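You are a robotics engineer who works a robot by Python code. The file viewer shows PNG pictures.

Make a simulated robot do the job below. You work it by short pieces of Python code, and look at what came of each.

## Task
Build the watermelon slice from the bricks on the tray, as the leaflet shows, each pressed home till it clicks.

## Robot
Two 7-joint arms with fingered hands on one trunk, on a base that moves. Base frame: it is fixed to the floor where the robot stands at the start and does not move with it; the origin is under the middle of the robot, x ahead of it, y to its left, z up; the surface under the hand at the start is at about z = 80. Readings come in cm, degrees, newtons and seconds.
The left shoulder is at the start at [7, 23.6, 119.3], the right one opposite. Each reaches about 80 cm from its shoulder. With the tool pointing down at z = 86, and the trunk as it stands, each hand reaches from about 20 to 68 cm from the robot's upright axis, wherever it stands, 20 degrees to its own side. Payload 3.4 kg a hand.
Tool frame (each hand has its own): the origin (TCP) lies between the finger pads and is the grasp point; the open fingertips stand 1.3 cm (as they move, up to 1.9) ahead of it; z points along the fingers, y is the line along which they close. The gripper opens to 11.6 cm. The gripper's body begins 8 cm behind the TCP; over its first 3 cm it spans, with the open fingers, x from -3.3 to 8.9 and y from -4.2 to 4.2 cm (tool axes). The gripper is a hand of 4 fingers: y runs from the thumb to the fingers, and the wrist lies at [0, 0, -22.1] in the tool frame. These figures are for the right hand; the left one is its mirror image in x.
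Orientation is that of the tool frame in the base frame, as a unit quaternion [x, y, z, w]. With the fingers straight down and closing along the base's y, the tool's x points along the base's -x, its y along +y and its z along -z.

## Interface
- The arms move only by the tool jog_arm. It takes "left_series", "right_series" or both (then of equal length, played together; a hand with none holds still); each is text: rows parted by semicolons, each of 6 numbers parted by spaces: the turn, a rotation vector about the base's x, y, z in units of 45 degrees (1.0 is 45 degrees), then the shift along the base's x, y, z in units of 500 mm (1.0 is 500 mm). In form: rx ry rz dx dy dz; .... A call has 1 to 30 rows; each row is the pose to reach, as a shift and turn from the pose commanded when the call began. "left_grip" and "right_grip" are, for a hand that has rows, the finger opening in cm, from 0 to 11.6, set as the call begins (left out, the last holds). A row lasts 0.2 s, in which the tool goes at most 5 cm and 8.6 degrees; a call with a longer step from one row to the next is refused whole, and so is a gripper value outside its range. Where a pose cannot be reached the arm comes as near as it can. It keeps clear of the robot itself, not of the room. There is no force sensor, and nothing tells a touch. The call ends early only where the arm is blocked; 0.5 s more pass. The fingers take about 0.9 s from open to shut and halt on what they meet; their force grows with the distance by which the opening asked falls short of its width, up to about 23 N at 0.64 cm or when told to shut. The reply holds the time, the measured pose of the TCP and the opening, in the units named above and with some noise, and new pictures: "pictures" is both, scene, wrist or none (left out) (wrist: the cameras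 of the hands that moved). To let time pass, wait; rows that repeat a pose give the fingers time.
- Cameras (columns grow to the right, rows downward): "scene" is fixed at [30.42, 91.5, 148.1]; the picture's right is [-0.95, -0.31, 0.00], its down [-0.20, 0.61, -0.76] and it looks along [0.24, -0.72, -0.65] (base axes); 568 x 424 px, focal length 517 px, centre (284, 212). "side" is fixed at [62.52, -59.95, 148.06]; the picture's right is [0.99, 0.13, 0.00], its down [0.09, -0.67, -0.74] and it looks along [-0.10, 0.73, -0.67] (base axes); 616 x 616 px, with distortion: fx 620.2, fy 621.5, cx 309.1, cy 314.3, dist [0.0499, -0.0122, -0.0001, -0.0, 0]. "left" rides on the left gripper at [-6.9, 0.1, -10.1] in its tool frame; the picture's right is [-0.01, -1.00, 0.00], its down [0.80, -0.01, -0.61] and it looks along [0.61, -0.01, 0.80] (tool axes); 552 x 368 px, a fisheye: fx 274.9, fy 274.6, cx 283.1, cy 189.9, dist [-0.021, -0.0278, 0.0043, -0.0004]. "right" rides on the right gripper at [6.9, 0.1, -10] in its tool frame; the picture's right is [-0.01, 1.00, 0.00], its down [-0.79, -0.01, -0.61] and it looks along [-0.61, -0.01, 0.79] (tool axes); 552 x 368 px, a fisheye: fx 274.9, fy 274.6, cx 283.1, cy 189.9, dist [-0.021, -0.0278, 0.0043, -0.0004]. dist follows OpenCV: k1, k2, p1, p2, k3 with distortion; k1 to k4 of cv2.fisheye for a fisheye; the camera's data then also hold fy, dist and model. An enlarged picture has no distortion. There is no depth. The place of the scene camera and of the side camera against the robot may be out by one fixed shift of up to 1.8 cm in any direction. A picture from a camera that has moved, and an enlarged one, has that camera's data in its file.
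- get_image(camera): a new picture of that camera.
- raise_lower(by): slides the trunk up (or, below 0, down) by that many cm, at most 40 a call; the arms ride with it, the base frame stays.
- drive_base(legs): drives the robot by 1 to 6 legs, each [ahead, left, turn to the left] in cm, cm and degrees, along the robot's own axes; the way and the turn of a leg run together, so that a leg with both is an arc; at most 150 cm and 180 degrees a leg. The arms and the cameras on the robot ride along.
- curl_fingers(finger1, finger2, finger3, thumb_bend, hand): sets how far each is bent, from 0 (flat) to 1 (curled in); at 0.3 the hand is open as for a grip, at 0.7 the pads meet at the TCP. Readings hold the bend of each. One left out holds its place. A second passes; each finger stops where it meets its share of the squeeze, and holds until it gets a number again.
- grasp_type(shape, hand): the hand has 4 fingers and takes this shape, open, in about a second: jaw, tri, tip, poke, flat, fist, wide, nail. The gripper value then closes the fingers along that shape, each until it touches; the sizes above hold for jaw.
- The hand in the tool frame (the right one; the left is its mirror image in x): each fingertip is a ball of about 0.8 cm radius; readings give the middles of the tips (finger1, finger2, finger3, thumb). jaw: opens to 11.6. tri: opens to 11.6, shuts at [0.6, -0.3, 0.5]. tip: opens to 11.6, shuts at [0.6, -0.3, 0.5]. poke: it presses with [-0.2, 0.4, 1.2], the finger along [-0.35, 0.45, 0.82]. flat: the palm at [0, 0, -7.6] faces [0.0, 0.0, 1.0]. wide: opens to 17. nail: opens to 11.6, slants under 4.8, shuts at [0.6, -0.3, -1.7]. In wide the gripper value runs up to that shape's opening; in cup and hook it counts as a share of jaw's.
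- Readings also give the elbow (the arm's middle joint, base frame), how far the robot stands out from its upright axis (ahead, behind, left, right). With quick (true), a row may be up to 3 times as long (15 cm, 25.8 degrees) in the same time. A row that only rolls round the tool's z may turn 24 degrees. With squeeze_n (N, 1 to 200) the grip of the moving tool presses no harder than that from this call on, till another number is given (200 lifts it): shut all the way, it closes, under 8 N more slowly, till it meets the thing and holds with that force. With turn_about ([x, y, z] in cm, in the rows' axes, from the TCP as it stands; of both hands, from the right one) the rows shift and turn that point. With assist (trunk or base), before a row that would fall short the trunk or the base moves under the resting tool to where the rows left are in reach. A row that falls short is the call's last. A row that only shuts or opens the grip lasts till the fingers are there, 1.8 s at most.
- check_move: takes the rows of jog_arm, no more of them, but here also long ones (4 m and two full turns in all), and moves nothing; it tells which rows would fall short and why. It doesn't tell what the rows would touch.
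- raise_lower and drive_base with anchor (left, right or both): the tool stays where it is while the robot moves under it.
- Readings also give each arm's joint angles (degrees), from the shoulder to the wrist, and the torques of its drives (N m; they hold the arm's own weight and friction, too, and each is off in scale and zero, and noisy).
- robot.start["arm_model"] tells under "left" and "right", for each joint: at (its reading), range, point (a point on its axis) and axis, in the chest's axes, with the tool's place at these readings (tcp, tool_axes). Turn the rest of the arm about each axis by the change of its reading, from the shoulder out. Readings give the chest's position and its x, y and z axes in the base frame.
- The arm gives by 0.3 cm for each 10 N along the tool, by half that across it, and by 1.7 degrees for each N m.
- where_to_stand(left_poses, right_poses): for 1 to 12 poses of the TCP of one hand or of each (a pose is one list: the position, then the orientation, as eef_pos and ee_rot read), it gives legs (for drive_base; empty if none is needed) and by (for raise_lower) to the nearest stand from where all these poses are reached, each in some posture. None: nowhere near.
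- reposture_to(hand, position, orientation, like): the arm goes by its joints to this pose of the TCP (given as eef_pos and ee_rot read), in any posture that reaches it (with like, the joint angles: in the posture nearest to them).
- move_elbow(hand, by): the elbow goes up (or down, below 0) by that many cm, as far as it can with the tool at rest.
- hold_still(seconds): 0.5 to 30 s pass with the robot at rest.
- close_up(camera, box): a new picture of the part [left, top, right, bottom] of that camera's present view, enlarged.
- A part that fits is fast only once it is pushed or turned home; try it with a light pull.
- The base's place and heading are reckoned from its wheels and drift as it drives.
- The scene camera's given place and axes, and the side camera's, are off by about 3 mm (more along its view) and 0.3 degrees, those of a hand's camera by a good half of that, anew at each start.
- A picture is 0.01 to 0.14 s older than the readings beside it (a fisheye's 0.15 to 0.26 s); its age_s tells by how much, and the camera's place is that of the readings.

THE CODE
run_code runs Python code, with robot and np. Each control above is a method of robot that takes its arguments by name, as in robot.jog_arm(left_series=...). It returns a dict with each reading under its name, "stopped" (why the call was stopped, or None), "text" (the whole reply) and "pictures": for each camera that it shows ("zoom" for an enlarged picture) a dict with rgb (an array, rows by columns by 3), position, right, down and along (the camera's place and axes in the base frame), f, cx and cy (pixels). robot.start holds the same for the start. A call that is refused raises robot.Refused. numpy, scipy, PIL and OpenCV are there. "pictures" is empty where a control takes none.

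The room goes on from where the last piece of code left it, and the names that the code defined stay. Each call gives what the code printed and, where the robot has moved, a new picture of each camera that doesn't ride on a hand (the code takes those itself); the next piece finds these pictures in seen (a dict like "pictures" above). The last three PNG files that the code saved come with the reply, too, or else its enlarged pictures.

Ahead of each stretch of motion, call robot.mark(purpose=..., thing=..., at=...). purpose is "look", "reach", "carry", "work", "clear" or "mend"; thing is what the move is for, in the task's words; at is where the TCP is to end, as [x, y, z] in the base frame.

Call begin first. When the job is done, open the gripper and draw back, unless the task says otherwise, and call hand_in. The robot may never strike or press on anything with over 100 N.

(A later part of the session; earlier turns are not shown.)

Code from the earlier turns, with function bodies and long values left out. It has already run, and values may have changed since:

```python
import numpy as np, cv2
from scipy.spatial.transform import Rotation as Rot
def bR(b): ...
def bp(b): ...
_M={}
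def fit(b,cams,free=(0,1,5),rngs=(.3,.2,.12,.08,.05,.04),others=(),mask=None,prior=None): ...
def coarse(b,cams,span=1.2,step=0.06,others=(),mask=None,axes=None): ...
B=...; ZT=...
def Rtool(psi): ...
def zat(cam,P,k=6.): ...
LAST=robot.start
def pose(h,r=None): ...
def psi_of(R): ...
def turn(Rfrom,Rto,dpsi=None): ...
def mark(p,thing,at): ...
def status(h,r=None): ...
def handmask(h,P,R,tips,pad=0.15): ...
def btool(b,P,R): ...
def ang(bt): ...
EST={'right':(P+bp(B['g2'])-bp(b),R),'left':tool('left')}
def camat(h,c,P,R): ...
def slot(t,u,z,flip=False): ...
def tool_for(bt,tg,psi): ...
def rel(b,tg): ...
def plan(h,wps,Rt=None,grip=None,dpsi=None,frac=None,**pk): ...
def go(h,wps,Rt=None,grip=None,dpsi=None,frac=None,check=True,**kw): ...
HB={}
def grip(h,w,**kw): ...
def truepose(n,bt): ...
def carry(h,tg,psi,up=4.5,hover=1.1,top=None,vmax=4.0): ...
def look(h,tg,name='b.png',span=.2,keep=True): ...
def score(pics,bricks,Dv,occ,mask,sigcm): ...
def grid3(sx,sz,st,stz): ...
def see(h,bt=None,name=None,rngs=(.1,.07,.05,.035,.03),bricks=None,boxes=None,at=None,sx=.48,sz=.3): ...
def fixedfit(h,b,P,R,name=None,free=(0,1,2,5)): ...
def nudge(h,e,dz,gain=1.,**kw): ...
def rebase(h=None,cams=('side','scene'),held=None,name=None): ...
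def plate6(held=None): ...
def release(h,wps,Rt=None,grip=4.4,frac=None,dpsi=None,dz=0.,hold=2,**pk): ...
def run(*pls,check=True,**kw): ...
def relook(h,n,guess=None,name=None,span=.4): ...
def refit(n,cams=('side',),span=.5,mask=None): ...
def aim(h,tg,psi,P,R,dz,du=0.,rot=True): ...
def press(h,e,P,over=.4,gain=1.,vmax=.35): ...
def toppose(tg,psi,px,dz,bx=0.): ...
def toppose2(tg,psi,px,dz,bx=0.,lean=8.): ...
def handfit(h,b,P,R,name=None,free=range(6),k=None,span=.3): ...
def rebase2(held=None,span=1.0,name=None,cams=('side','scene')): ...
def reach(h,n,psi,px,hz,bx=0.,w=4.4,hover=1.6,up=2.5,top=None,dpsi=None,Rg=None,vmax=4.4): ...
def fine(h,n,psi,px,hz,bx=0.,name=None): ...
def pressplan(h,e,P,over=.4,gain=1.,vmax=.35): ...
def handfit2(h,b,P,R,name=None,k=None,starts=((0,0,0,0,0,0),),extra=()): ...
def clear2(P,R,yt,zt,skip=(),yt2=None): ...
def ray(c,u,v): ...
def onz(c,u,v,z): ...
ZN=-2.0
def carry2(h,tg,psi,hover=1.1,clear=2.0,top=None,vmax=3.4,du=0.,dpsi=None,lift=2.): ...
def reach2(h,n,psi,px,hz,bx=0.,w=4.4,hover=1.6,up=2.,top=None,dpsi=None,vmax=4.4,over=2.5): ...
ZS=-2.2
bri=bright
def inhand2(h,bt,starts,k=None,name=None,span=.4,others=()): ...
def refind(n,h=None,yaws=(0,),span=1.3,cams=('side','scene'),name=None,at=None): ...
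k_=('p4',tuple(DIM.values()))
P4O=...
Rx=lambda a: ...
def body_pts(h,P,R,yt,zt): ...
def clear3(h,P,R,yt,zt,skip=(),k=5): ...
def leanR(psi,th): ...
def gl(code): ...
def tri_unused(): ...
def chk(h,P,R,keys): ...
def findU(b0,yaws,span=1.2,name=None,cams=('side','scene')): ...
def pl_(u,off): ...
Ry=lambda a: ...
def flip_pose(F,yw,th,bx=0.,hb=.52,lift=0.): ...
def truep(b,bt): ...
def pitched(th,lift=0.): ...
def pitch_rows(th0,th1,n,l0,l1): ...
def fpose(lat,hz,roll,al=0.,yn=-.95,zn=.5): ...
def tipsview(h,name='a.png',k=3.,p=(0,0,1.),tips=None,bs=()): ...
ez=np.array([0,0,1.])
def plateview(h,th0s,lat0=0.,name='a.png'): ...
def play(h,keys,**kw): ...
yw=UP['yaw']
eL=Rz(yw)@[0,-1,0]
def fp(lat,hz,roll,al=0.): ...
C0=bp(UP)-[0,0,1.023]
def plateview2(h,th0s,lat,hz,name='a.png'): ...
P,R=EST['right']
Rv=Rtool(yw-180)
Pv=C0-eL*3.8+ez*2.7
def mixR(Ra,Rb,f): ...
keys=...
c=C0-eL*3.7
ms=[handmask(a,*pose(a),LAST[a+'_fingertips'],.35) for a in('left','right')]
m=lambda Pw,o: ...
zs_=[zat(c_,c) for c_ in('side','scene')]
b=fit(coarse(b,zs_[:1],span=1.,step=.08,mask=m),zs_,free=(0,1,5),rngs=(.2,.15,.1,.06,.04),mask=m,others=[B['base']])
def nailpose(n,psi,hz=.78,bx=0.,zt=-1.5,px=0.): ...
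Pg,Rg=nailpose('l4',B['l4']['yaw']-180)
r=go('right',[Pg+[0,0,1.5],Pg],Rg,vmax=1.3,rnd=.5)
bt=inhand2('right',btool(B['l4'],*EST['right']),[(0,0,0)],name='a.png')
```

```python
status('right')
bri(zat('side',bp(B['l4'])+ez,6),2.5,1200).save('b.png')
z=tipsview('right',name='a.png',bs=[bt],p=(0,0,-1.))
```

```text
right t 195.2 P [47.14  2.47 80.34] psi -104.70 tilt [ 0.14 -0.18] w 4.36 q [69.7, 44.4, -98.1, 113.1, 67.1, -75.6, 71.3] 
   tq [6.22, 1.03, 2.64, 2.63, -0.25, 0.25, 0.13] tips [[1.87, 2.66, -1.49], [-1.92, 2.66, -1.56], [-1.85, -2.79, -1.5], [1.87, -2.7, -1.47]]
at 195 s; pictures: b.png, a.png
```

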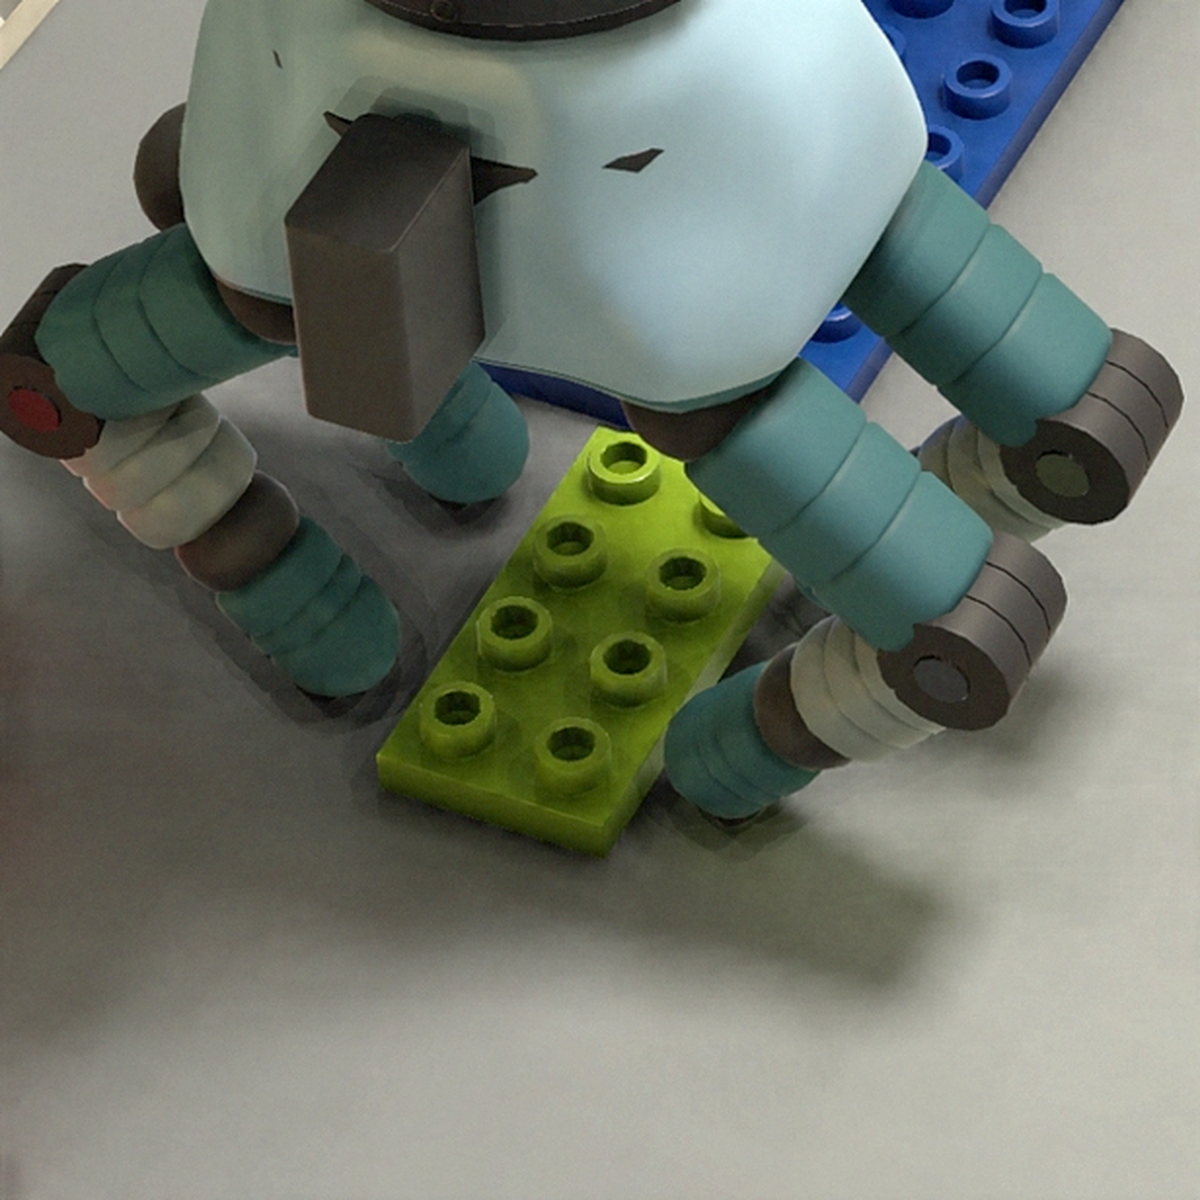

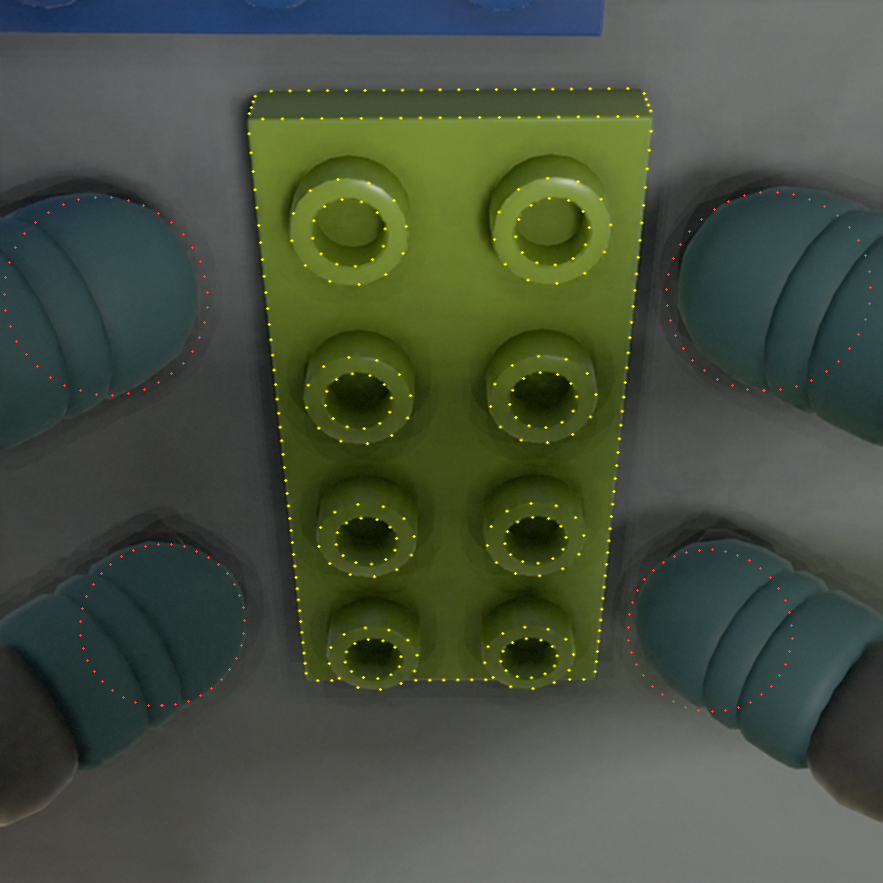

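```python
P,R=truepose('l4',bt); EST['right']=(P,EST['right'][1])
Pg,Rg=nailpose('l4',B['l4']['yaw']-180,hz=.8)
r=play('right',[(Pg,EST['right'][1])])
r=grip('right',0,squeeze_n=5)
b1=inhand2('right',btool(B['l4'],*EST['right']),[(0,0,0)])
mark('carry','lime 2x4 plate',Pg+ez*1.7)
r=play('right',[(Pg+ez*d,EST['right'][1]) for d in(.6,1.3,1.7)]); print(r['right_fingertips'],r['right_gripper_width'])
HB['right']=inhand2('right',b1,[(0,0,0),(0,0,.8),(0,0,1.7)],name='a.png')
```

```text
right grip 0 -> 2.76 t 196.4 [[1.95, 2.37, -1.72], [-1.91, 2.24, -1.79], [-1.88, -2.22, -1.74], [1.9, -2.15, -1.79]]
 held [-0.024 -0.082 -0.918] [ 0.02 -0.32  0.12] [(281, 289)]
  tips on brick [[1.97, -2.45, 0.81], [-1.89, -2.33, 0.86], [-1.87, 2.13, 0.81], [1.91, 2.07, 0.88]]
[[1.87, 1.57, -1.62], [-1.91, 1.57, -1.67], [-1.94, -1.66, -1.74], [1.89, -1.46, -1.82]] 1.57
 held [ 0.041 -0.026 -0.515] [-0.72 -0.37 -0.77] [(188, 204)]
  tips on brick [[1.8, -1.63, 1.1], [-1.98, -1.58, 1.12], [-1.97, 1.65, 1.23], [1.86, 1.39, 1.33]]
at 198 s; pictures: scene, side, a.png
```

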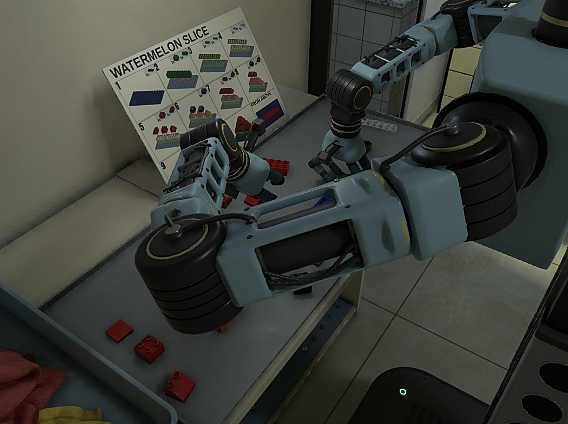

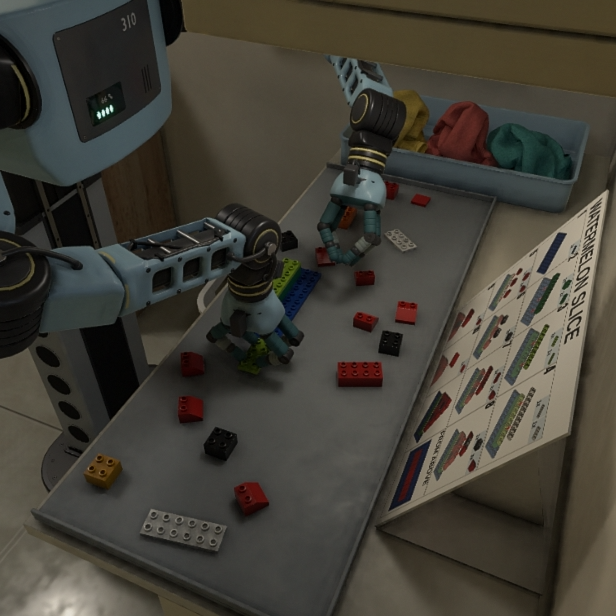

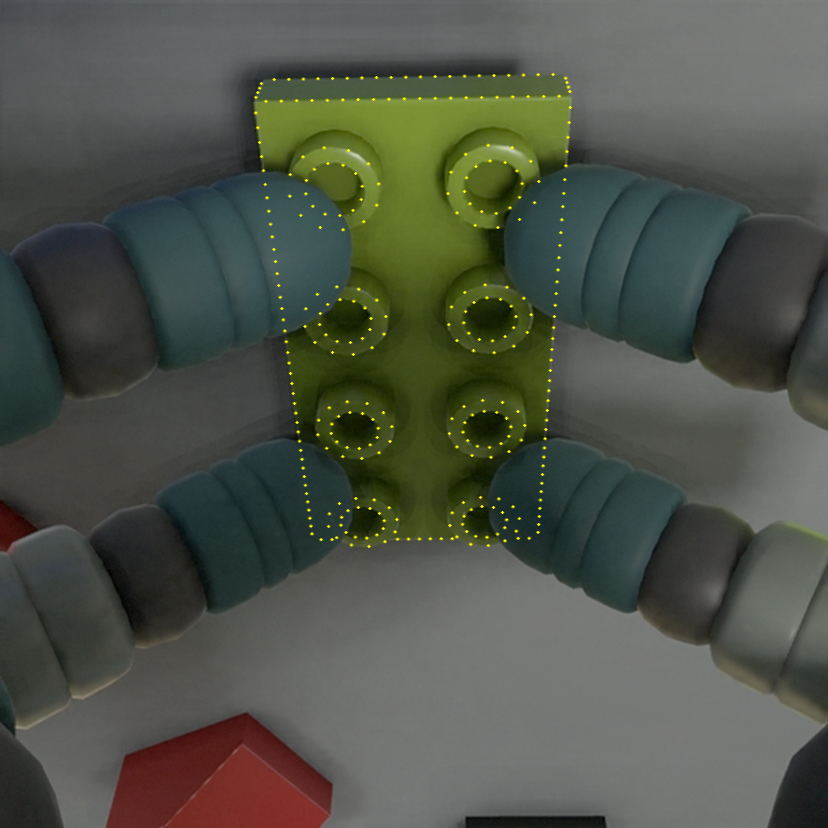

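```python
tg=slot('p4',-4.8,2.56); psi=B['base']['yaw']-180
P,R=EST['right']; Pt,Rt=tool_for(HB['right'],tg,psi); print(Pt,P,turn(R,Rt))
hov=.95; zt=Pt[2]+hov+.35
a=P.copy(); a[2]=zt; b_=Pt.copy(); b_[2]=zt
mark('carry','lime 2x4 plate',Pt)
r=go('right',[a,b_,Pt+ez*hov],Rt,frac=[.05,1,1],vmax=2.0,rnd=1.6)
print(r['right_fingertips'])
HB['right']=inhand2('right',HB['right'],[(0,0,0)],span=.3,name='a.png')
P,R,e=look('right',tg)
```

```text
[45.782 11.645 83.003] [47.037  2.428 81.958] [ 0.55   0.597 -1.466]
right 8 rows t=199.6 read-est [ 0.29 -0.03 -0.34] [ 0.18 -0.04  0.05] w 1.5
[[1.87, 1.57, -1.62], [-1.97, 1.49, -1.69], [-1.86, -1.6, -1.71], [1.9, -1.47, -1.9]]
 held [ 0.056  0.055 -0.551] [-0.52 -0.26 -0.86] [(177, 201)]
  tips on brick [[1.79, -1.55, 1.06], [-2.05, -1.41, 1.12], [-1.9, 1.67, 1.17], [1.86, 1.48, 1.37]]
 held [ 0.058  0.055 -0.552] [-0.52 -0.22 -0.88] [(180, 201)]
 seen-est [ 0.165 -0.254 -0.265] [0.22 0.23 0.09] (598, 610, 0.32)
 off slot [-0.186 -0.312  0.72 ] [ 0.48 -0.3   0.19]
at 200 s; pictures: scene, side, a.png, b.png
```

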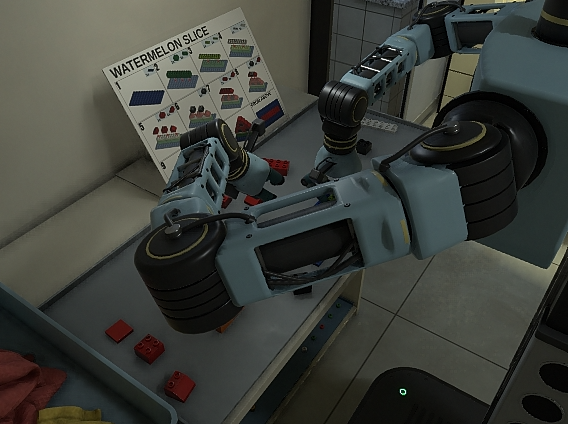

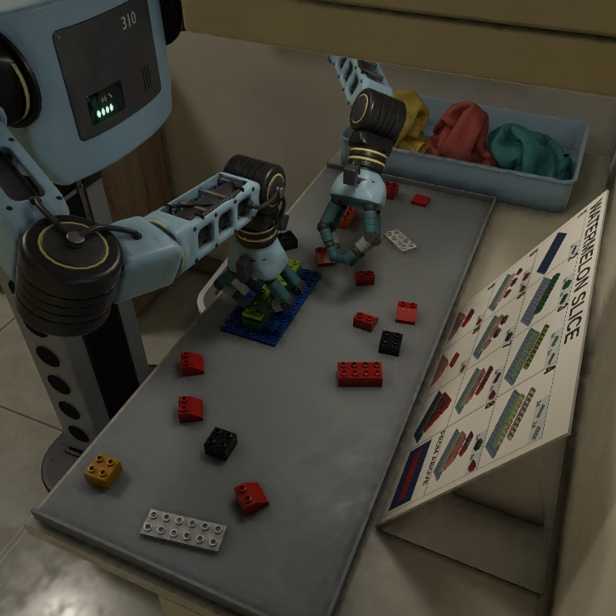

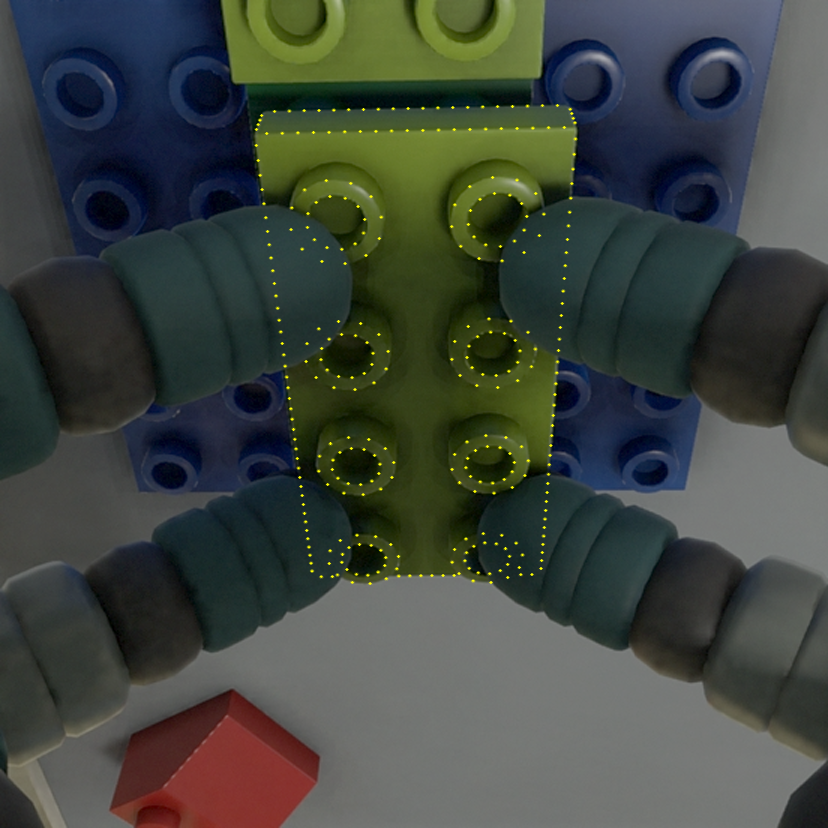

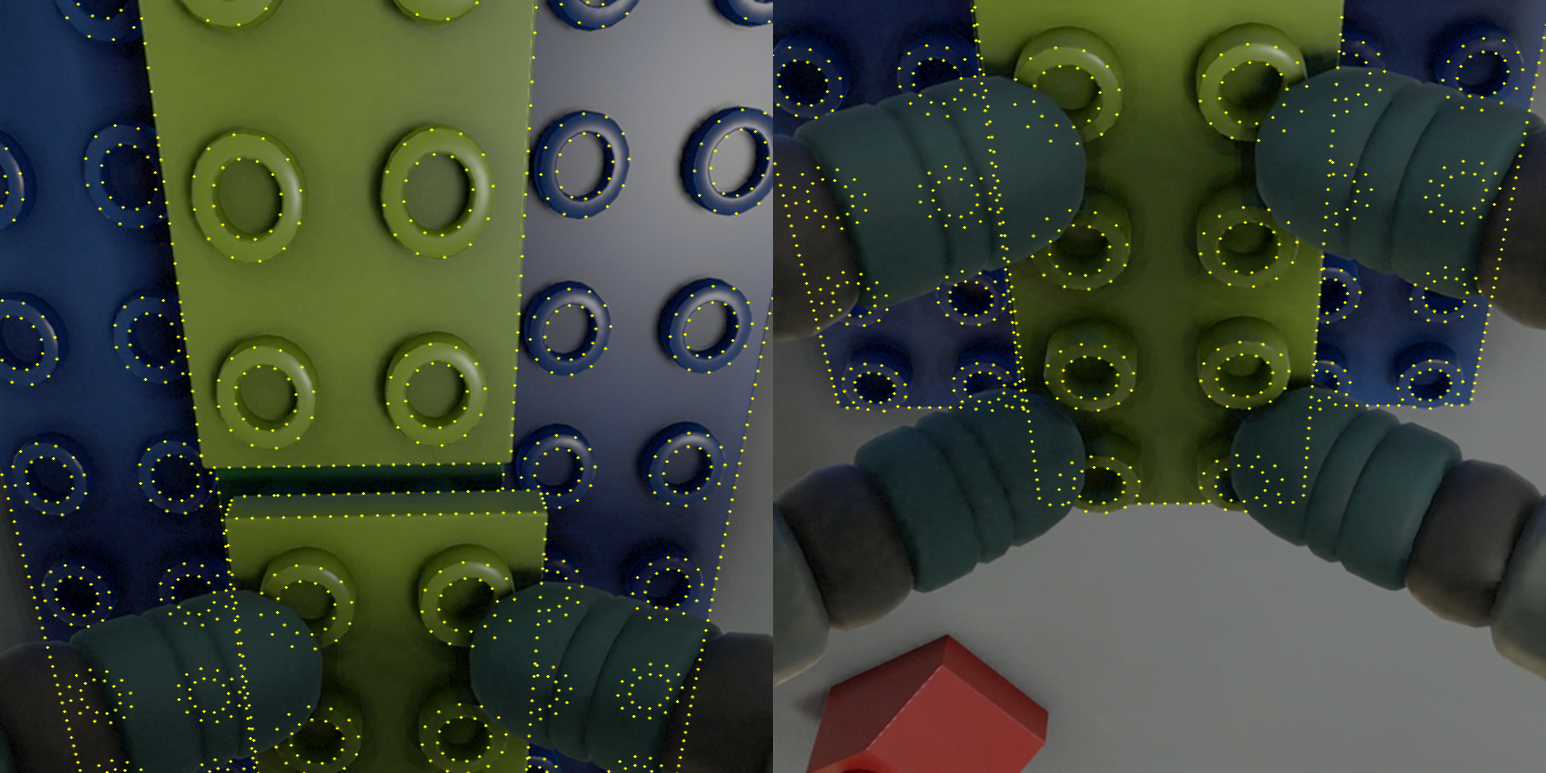

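```python
EST['right']=(P,EST['right'][1]); Pa,Ra=aim('right',tg,psi,P,R,.58,du=-.03)
r=go('right',[Pa],Ra,vmax=.3,rnd=0)
P,R,e=look('right',tg)
```

```text
right 3 rows t=200.4 read-est [0.12 0.27 0.11] [ 0.2  -0.1   0.24] w 1.51
 held [ 0.059  0.06  -0.555] [-0.56 -0.21 -0.88] [(190, 201)]
 seen-est [-0.031  0.146  0.06 ] [0.43 0.08 0.21] (599, 609, 0.38)
 off slot [0.1   0.065 0.644] [-0.13 -0.25  0.13]
at 200 s; pictures: scene, side, b.png
```

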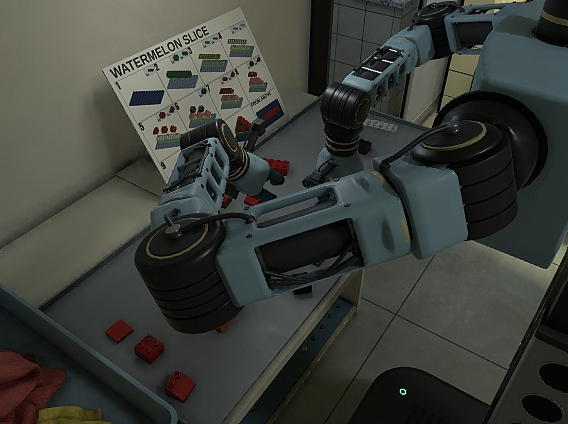

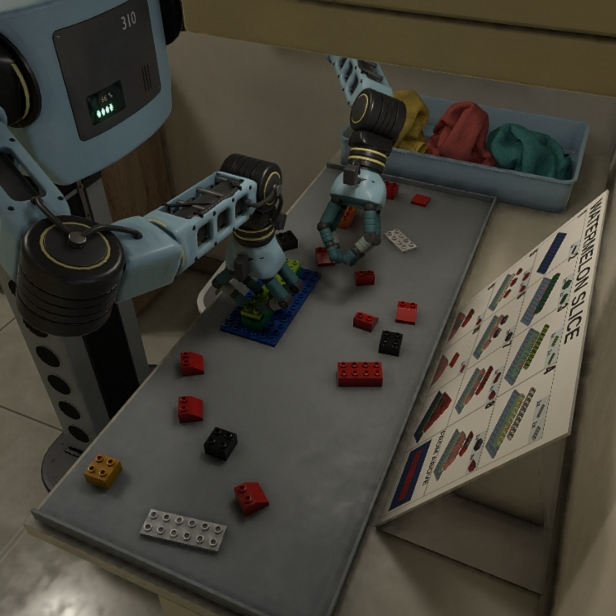

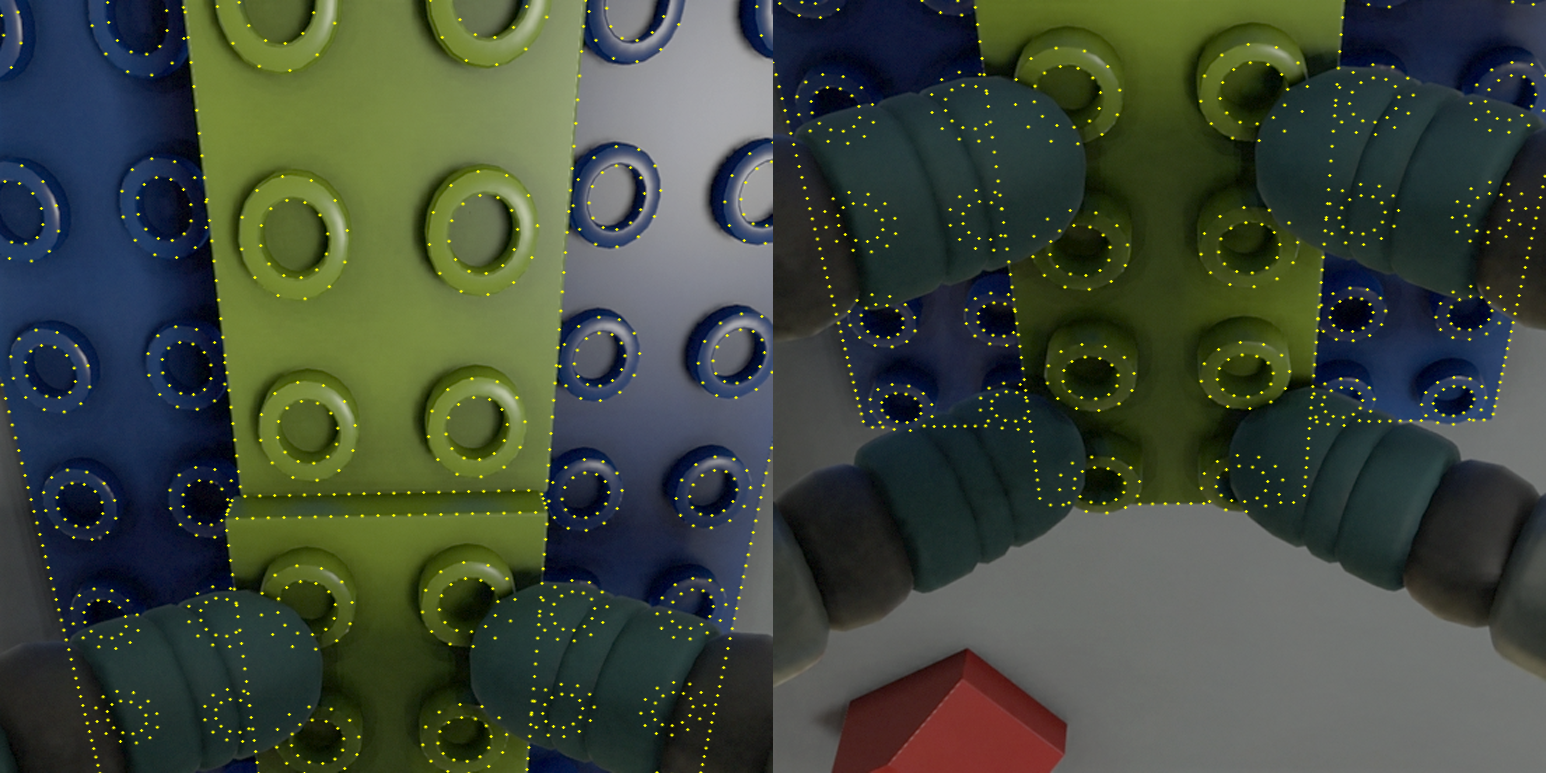

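```python
EST['right']=(P,EST['right'][1]); R=EST['right'][1]; Rb=bR(B['base'])
d=Rb@np.array([-.11,-.06,0])
mark('carry','lime 2x4 plate',P+d-ez*.42)
r=play('right',[(P+d-ez*.03,R),(P+d-ez*.25,R),(P+d-ez*.42,R)])
P2,R2,e=look('right',tg)
```

```text
held [ 0.066  0.076 -0.58 ] [-0.47  0.27 -0.8 ] [(170, 182)]
 seen-est [-0.109  0.132  0.364] [0.55 0.   0.2 ] (593, 603, 0.36)
 off slot [0.094 0.129 0.612] [-0.08 -0.87  0.04]
at 201 s; pictures: scene, side, b.png
```

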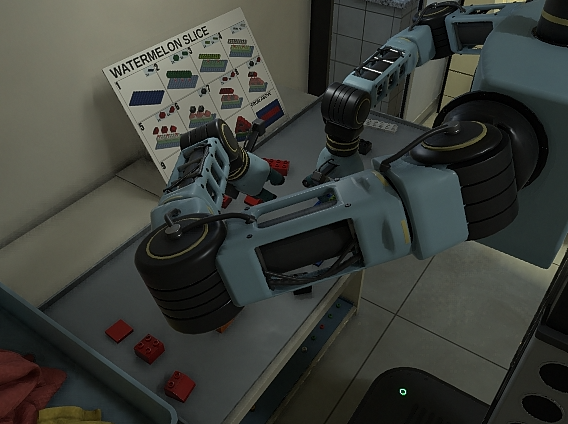

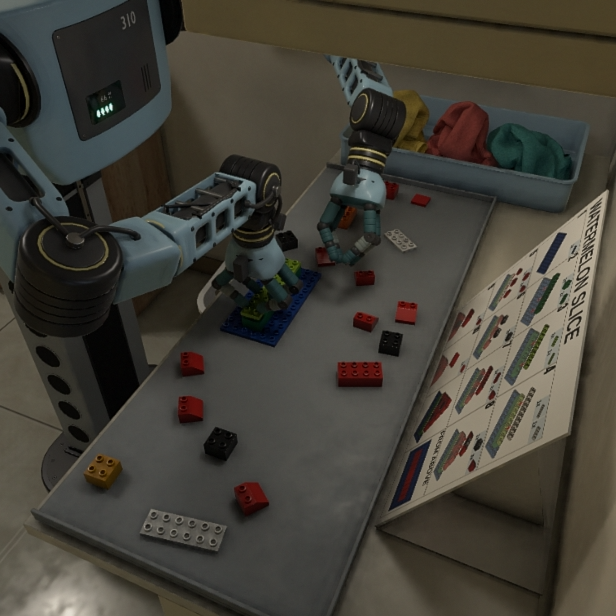

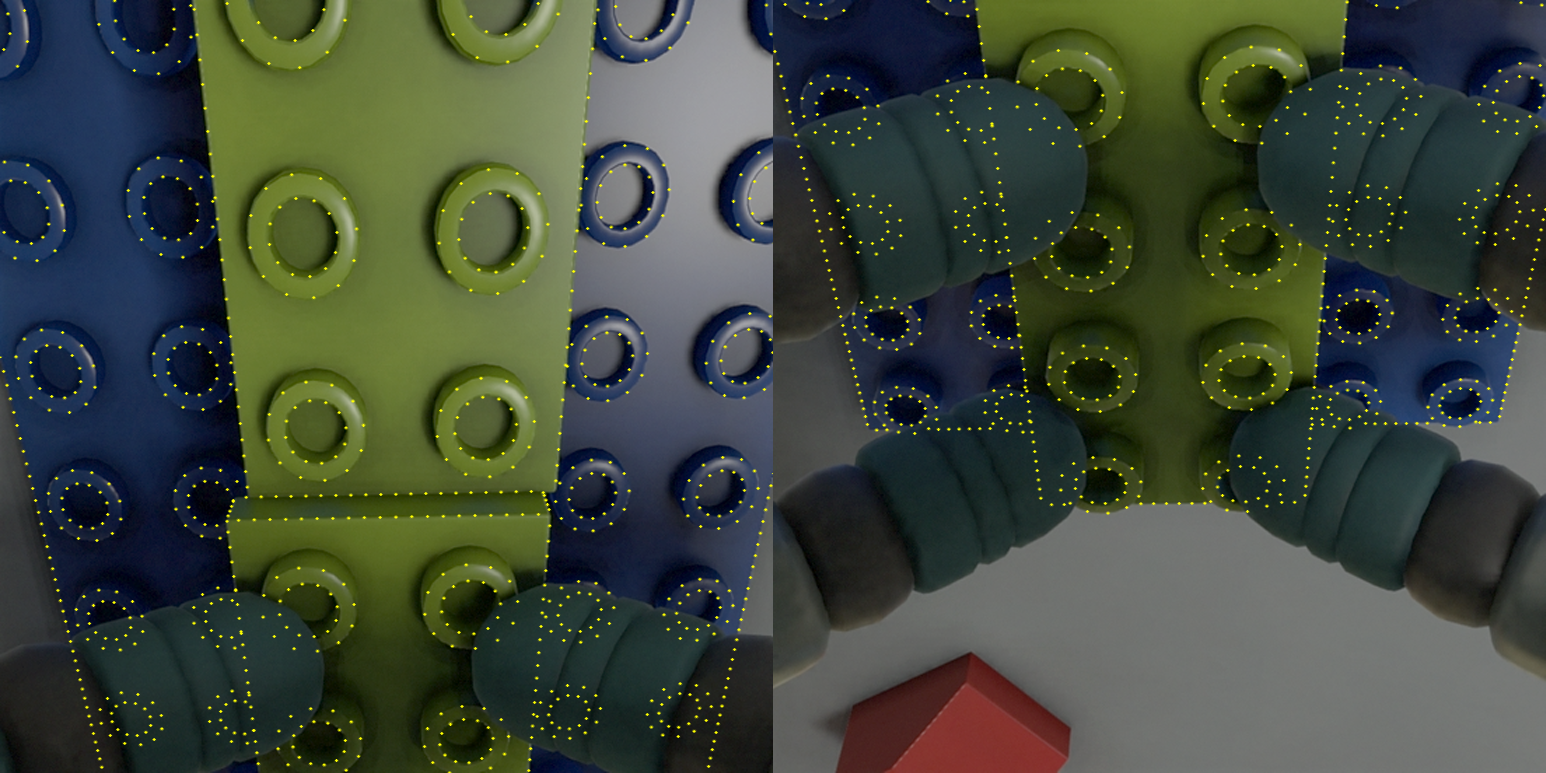

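```python
status('right'); print(pose('right')[0]-P2, pose('right')[0]-EST['right'][0])
bri(zat('side',bp(tg)+ez,6),2.,1200).save('a.png')
```

```text
right t 201.3 P [45.82 11.86 83.53] psi -106.26 tilt [0.83 0.05] w 1.59 q [70.1, 30.7, -95.7, 115.6, 67.7, -82.8, 87.3] 
   tq [4.87, -0.17, 1.19, 1.18, -0.21, 0.13, 0.17] tips [[1.91, 1.68, -1.75], [-1.86, 1.54, -1.83], [-1.91, -1.56, -1.81], [1.9, -1.47, -1.9]]
[ 0.24   0.084 -0.021] [0.131 0.216 0.343]
at 201 s; pictures: a.png
```

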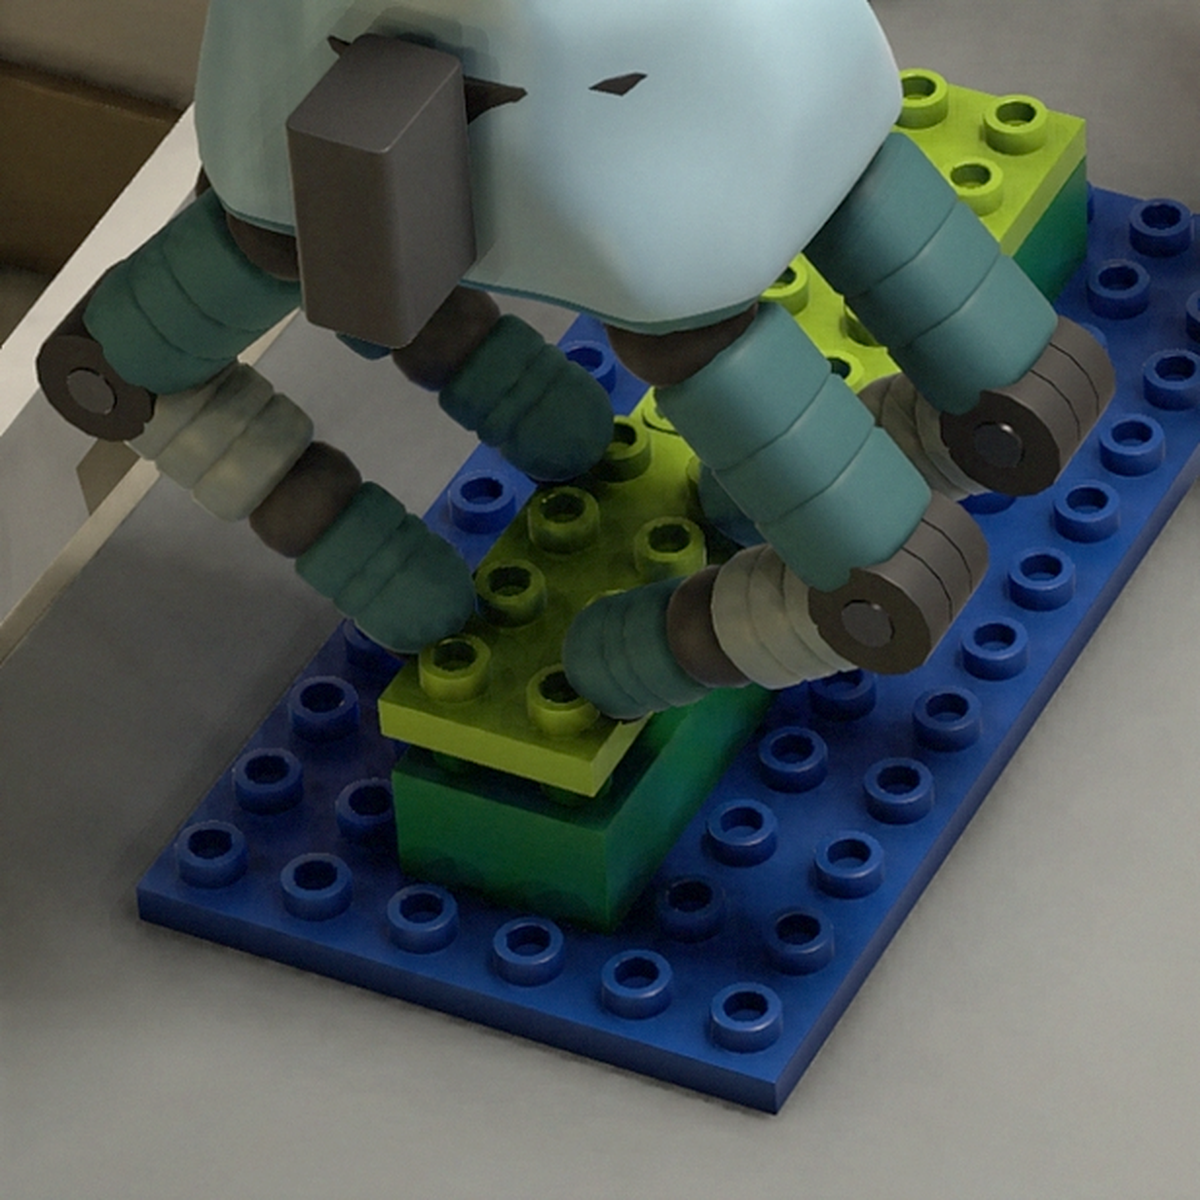

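```python
P,R=EST['right']
mark('mend','lime 2x4 plate',P)
r=play('right',[(P+ez*.42,R),(P+ez*.45+Rb@[-.08,0,0],R),(P+ez*.36+Rb@[-.08,0,0],R)])
P2,R2,e=look('right',tg)
```

```text
held [ 0.058  0.08  -0.573] [-0.63 -0.19 -0.86] [(186, 202)]
 seen-est [-0.125  0.068 -0.008] [0.37 0.09 0.21] (597, 607, 0.35)
 off slot [-0.059  0.124  0.593] [-0.21 -0.21  0.11]
at 202 s; pictures: scene, side, b.png
```

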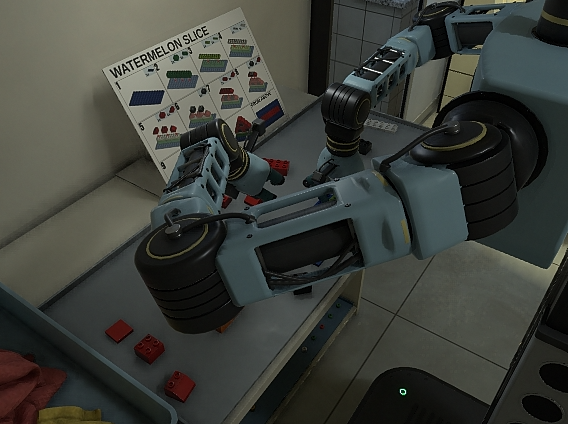

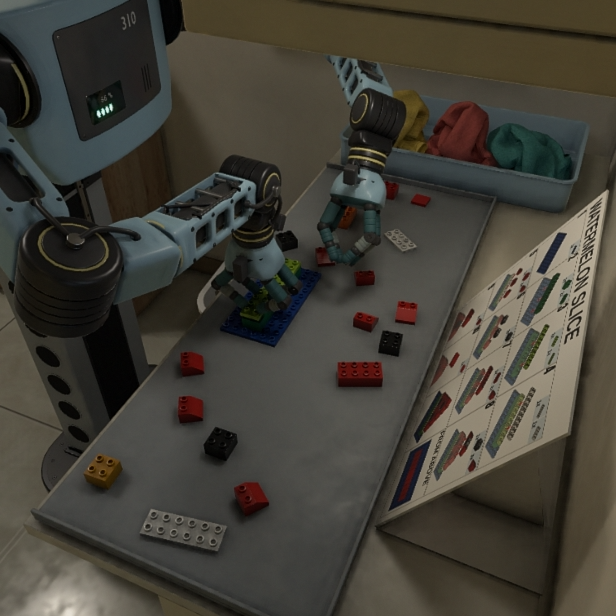

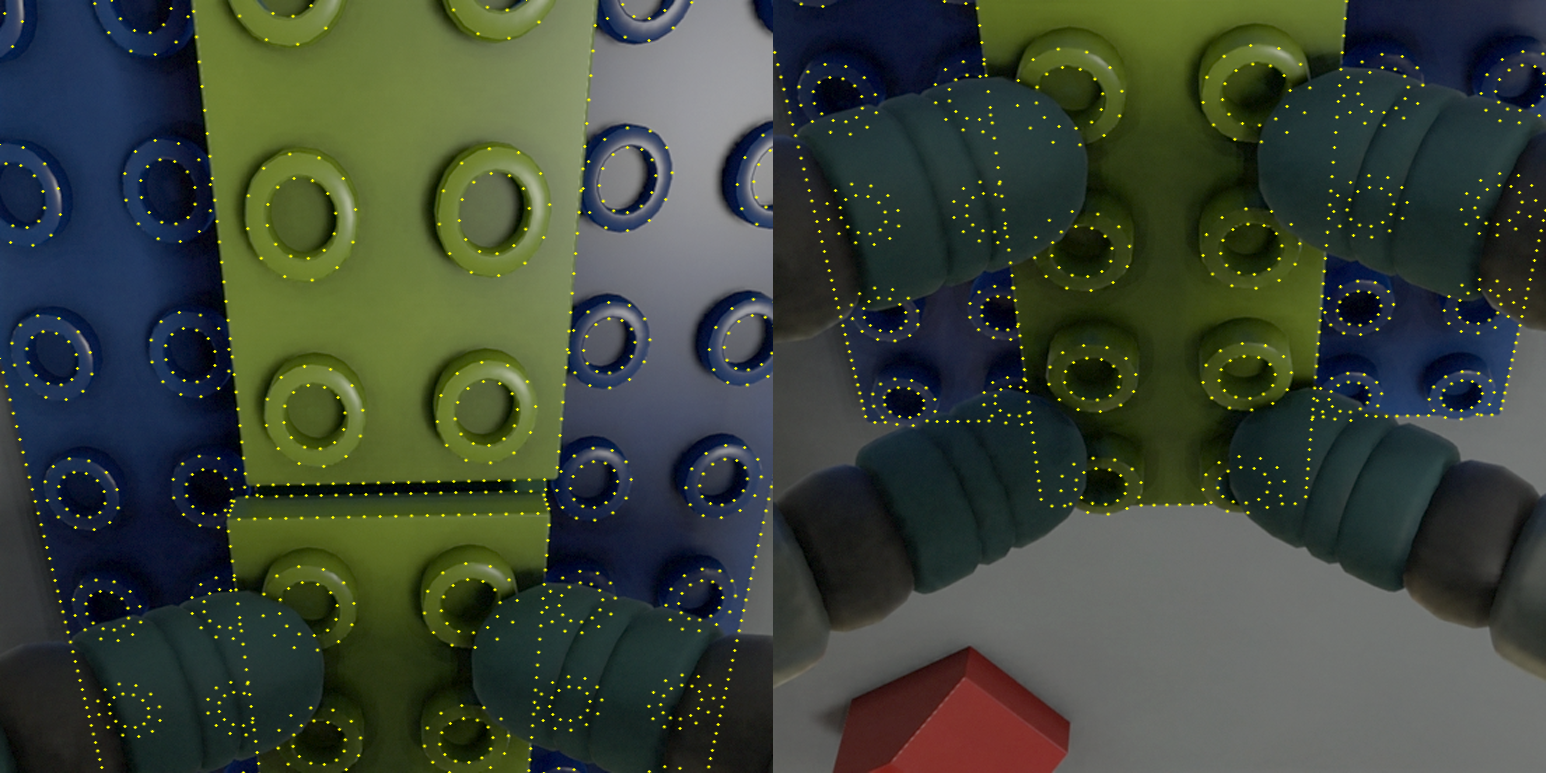

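```python
R=EST['right'][1]; P=P2; EST['right']=(P,R); d=Rb@np.array([.02,-.11,0])
mark('work','press the lime 2x4 plate home',P+d-ez*.85)
r=play('right',[(P+d,R),(P+d-ez*.1,R),(P+d-ez*.35,R),(P+d-ez*.6,R),(P+d-ez*.85,R)]); status('right')
P2,R2,e=look('right',tg)
```

```text
right t 203.4 P [45.78 11.67 83.13] psi -106.42 tilt [ 0.32 -0.05] w 1.65 q [69.8, 30.6, -95.8, 115.0, 67.3, -82.7, 87.0] 
   tq [3.31, -0.97, 0.4, -0.19, -0.2, 0.74, 0.02] tips [[1.91, 1.68, -1.75], [-1.86, 1.54, -1.83], [-1.88, -1.61, -1.83], [1.9, -1.47, -1.9]]
 held [ 0.063  0.092 -0.616] [-0.68 -0.19 -0.91] [(159, 175)]
 seen-est [0.02  0.053 0.536] [ 0.39 -0.03  0.17] (584, 598, 0.37)
 off slot [ 0.022 -0.002  0.323] [-0.36 -0.27  0.12]
at 203 s; pictures: scene, side, b.png
```

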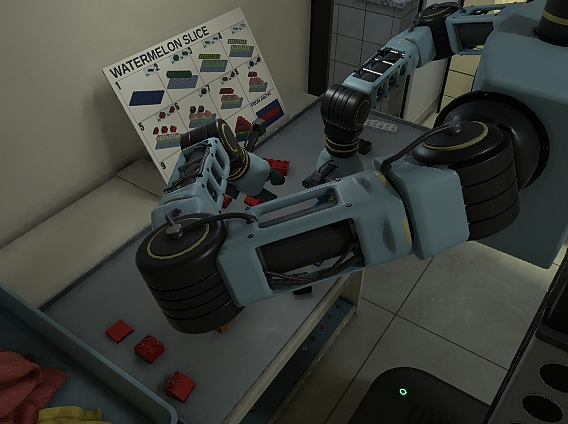

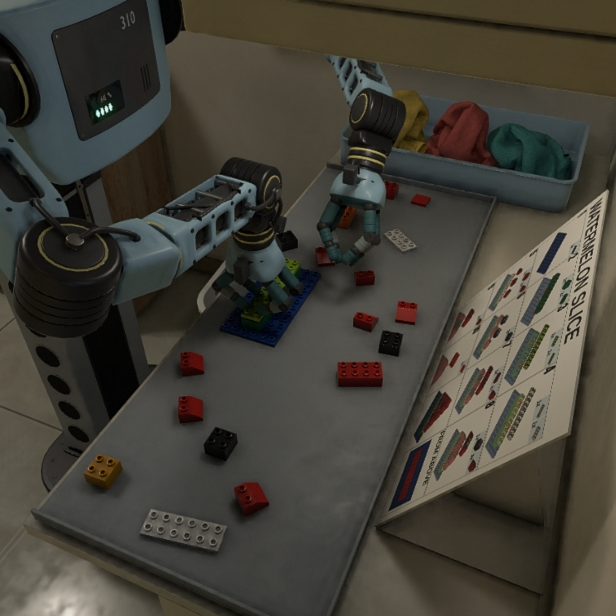

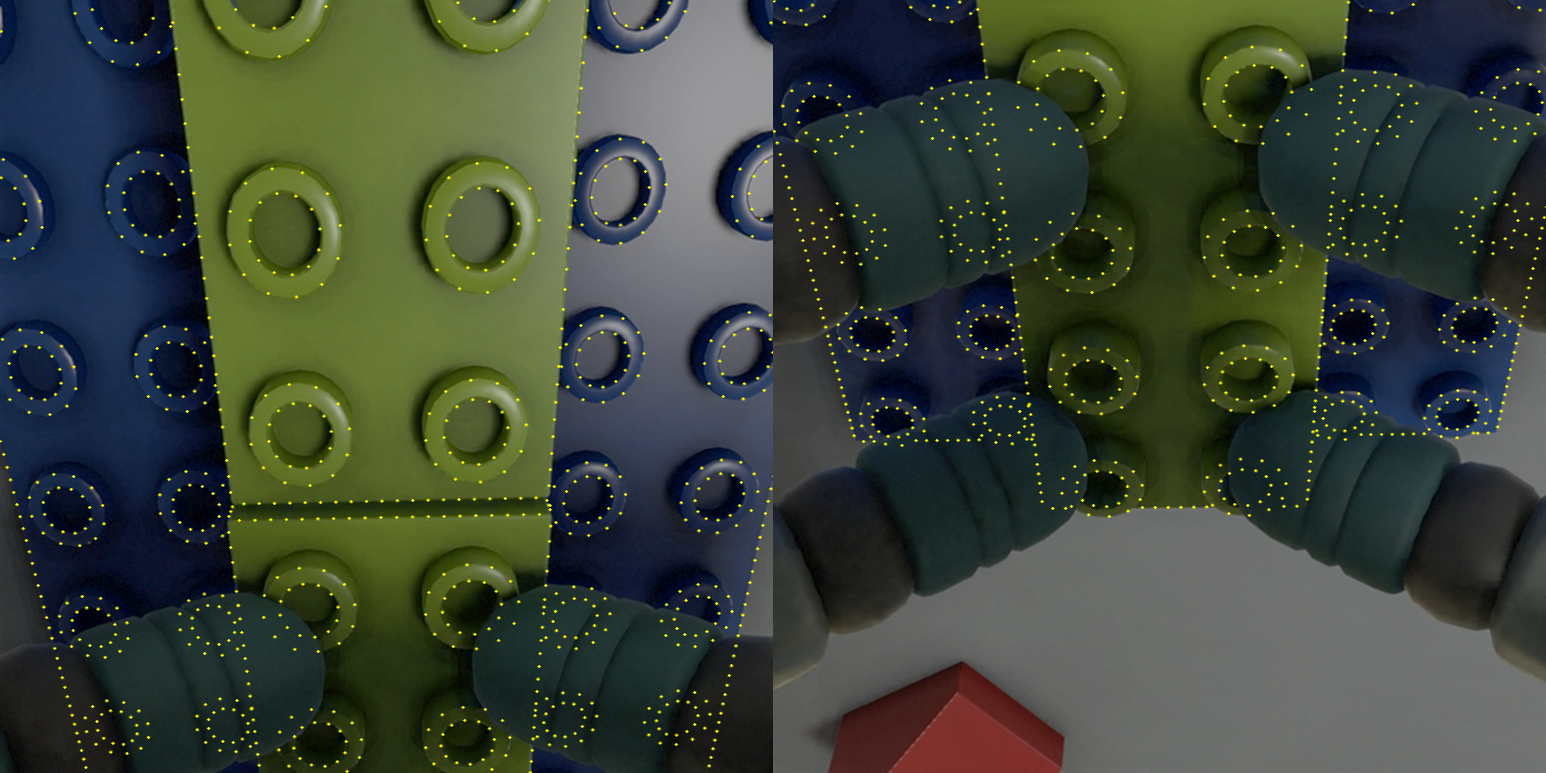

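```python
P,R=EST['right']
mark('work','press the lime 2x4 plate home',P-ez*.7)
r=play('right',[(P-ez*d,R) for d in(.25,.5,.7)]); status('right')
P2,R2,e=look('right',tg)
```

```text
right t 204.2 P [45.78 11.73 82.85] psi -106.26 tilt [ 0.55 -0.16] w 1.74 q [69.3, 30.5, -96.1, 114.5, 66.7, -82.3, 86.8] 
   tq [1.29, 0.22, -1.77, -1.1, -0.29, 1.17, 0.11] tips [[1.96, 1.73, -1.92], [-1.85, 1.56, -1.79], [-1.83, -1.6, -1.89], [1.89, -1.34, -1.96]]
 held [-0.135 -0.055 -0.718] [-2.08 -2.   -0.39] [(10, 44)]
 seen-est [ 0.07  -0.043  0.509] [ 0.05 -1.31  0.18] (400, 628, 0.81)
 off slot [-0.254  0.089 -0.305] [-3.08  1.53 -0.42]
at 204 s; pictures: scene, side, b.png
```

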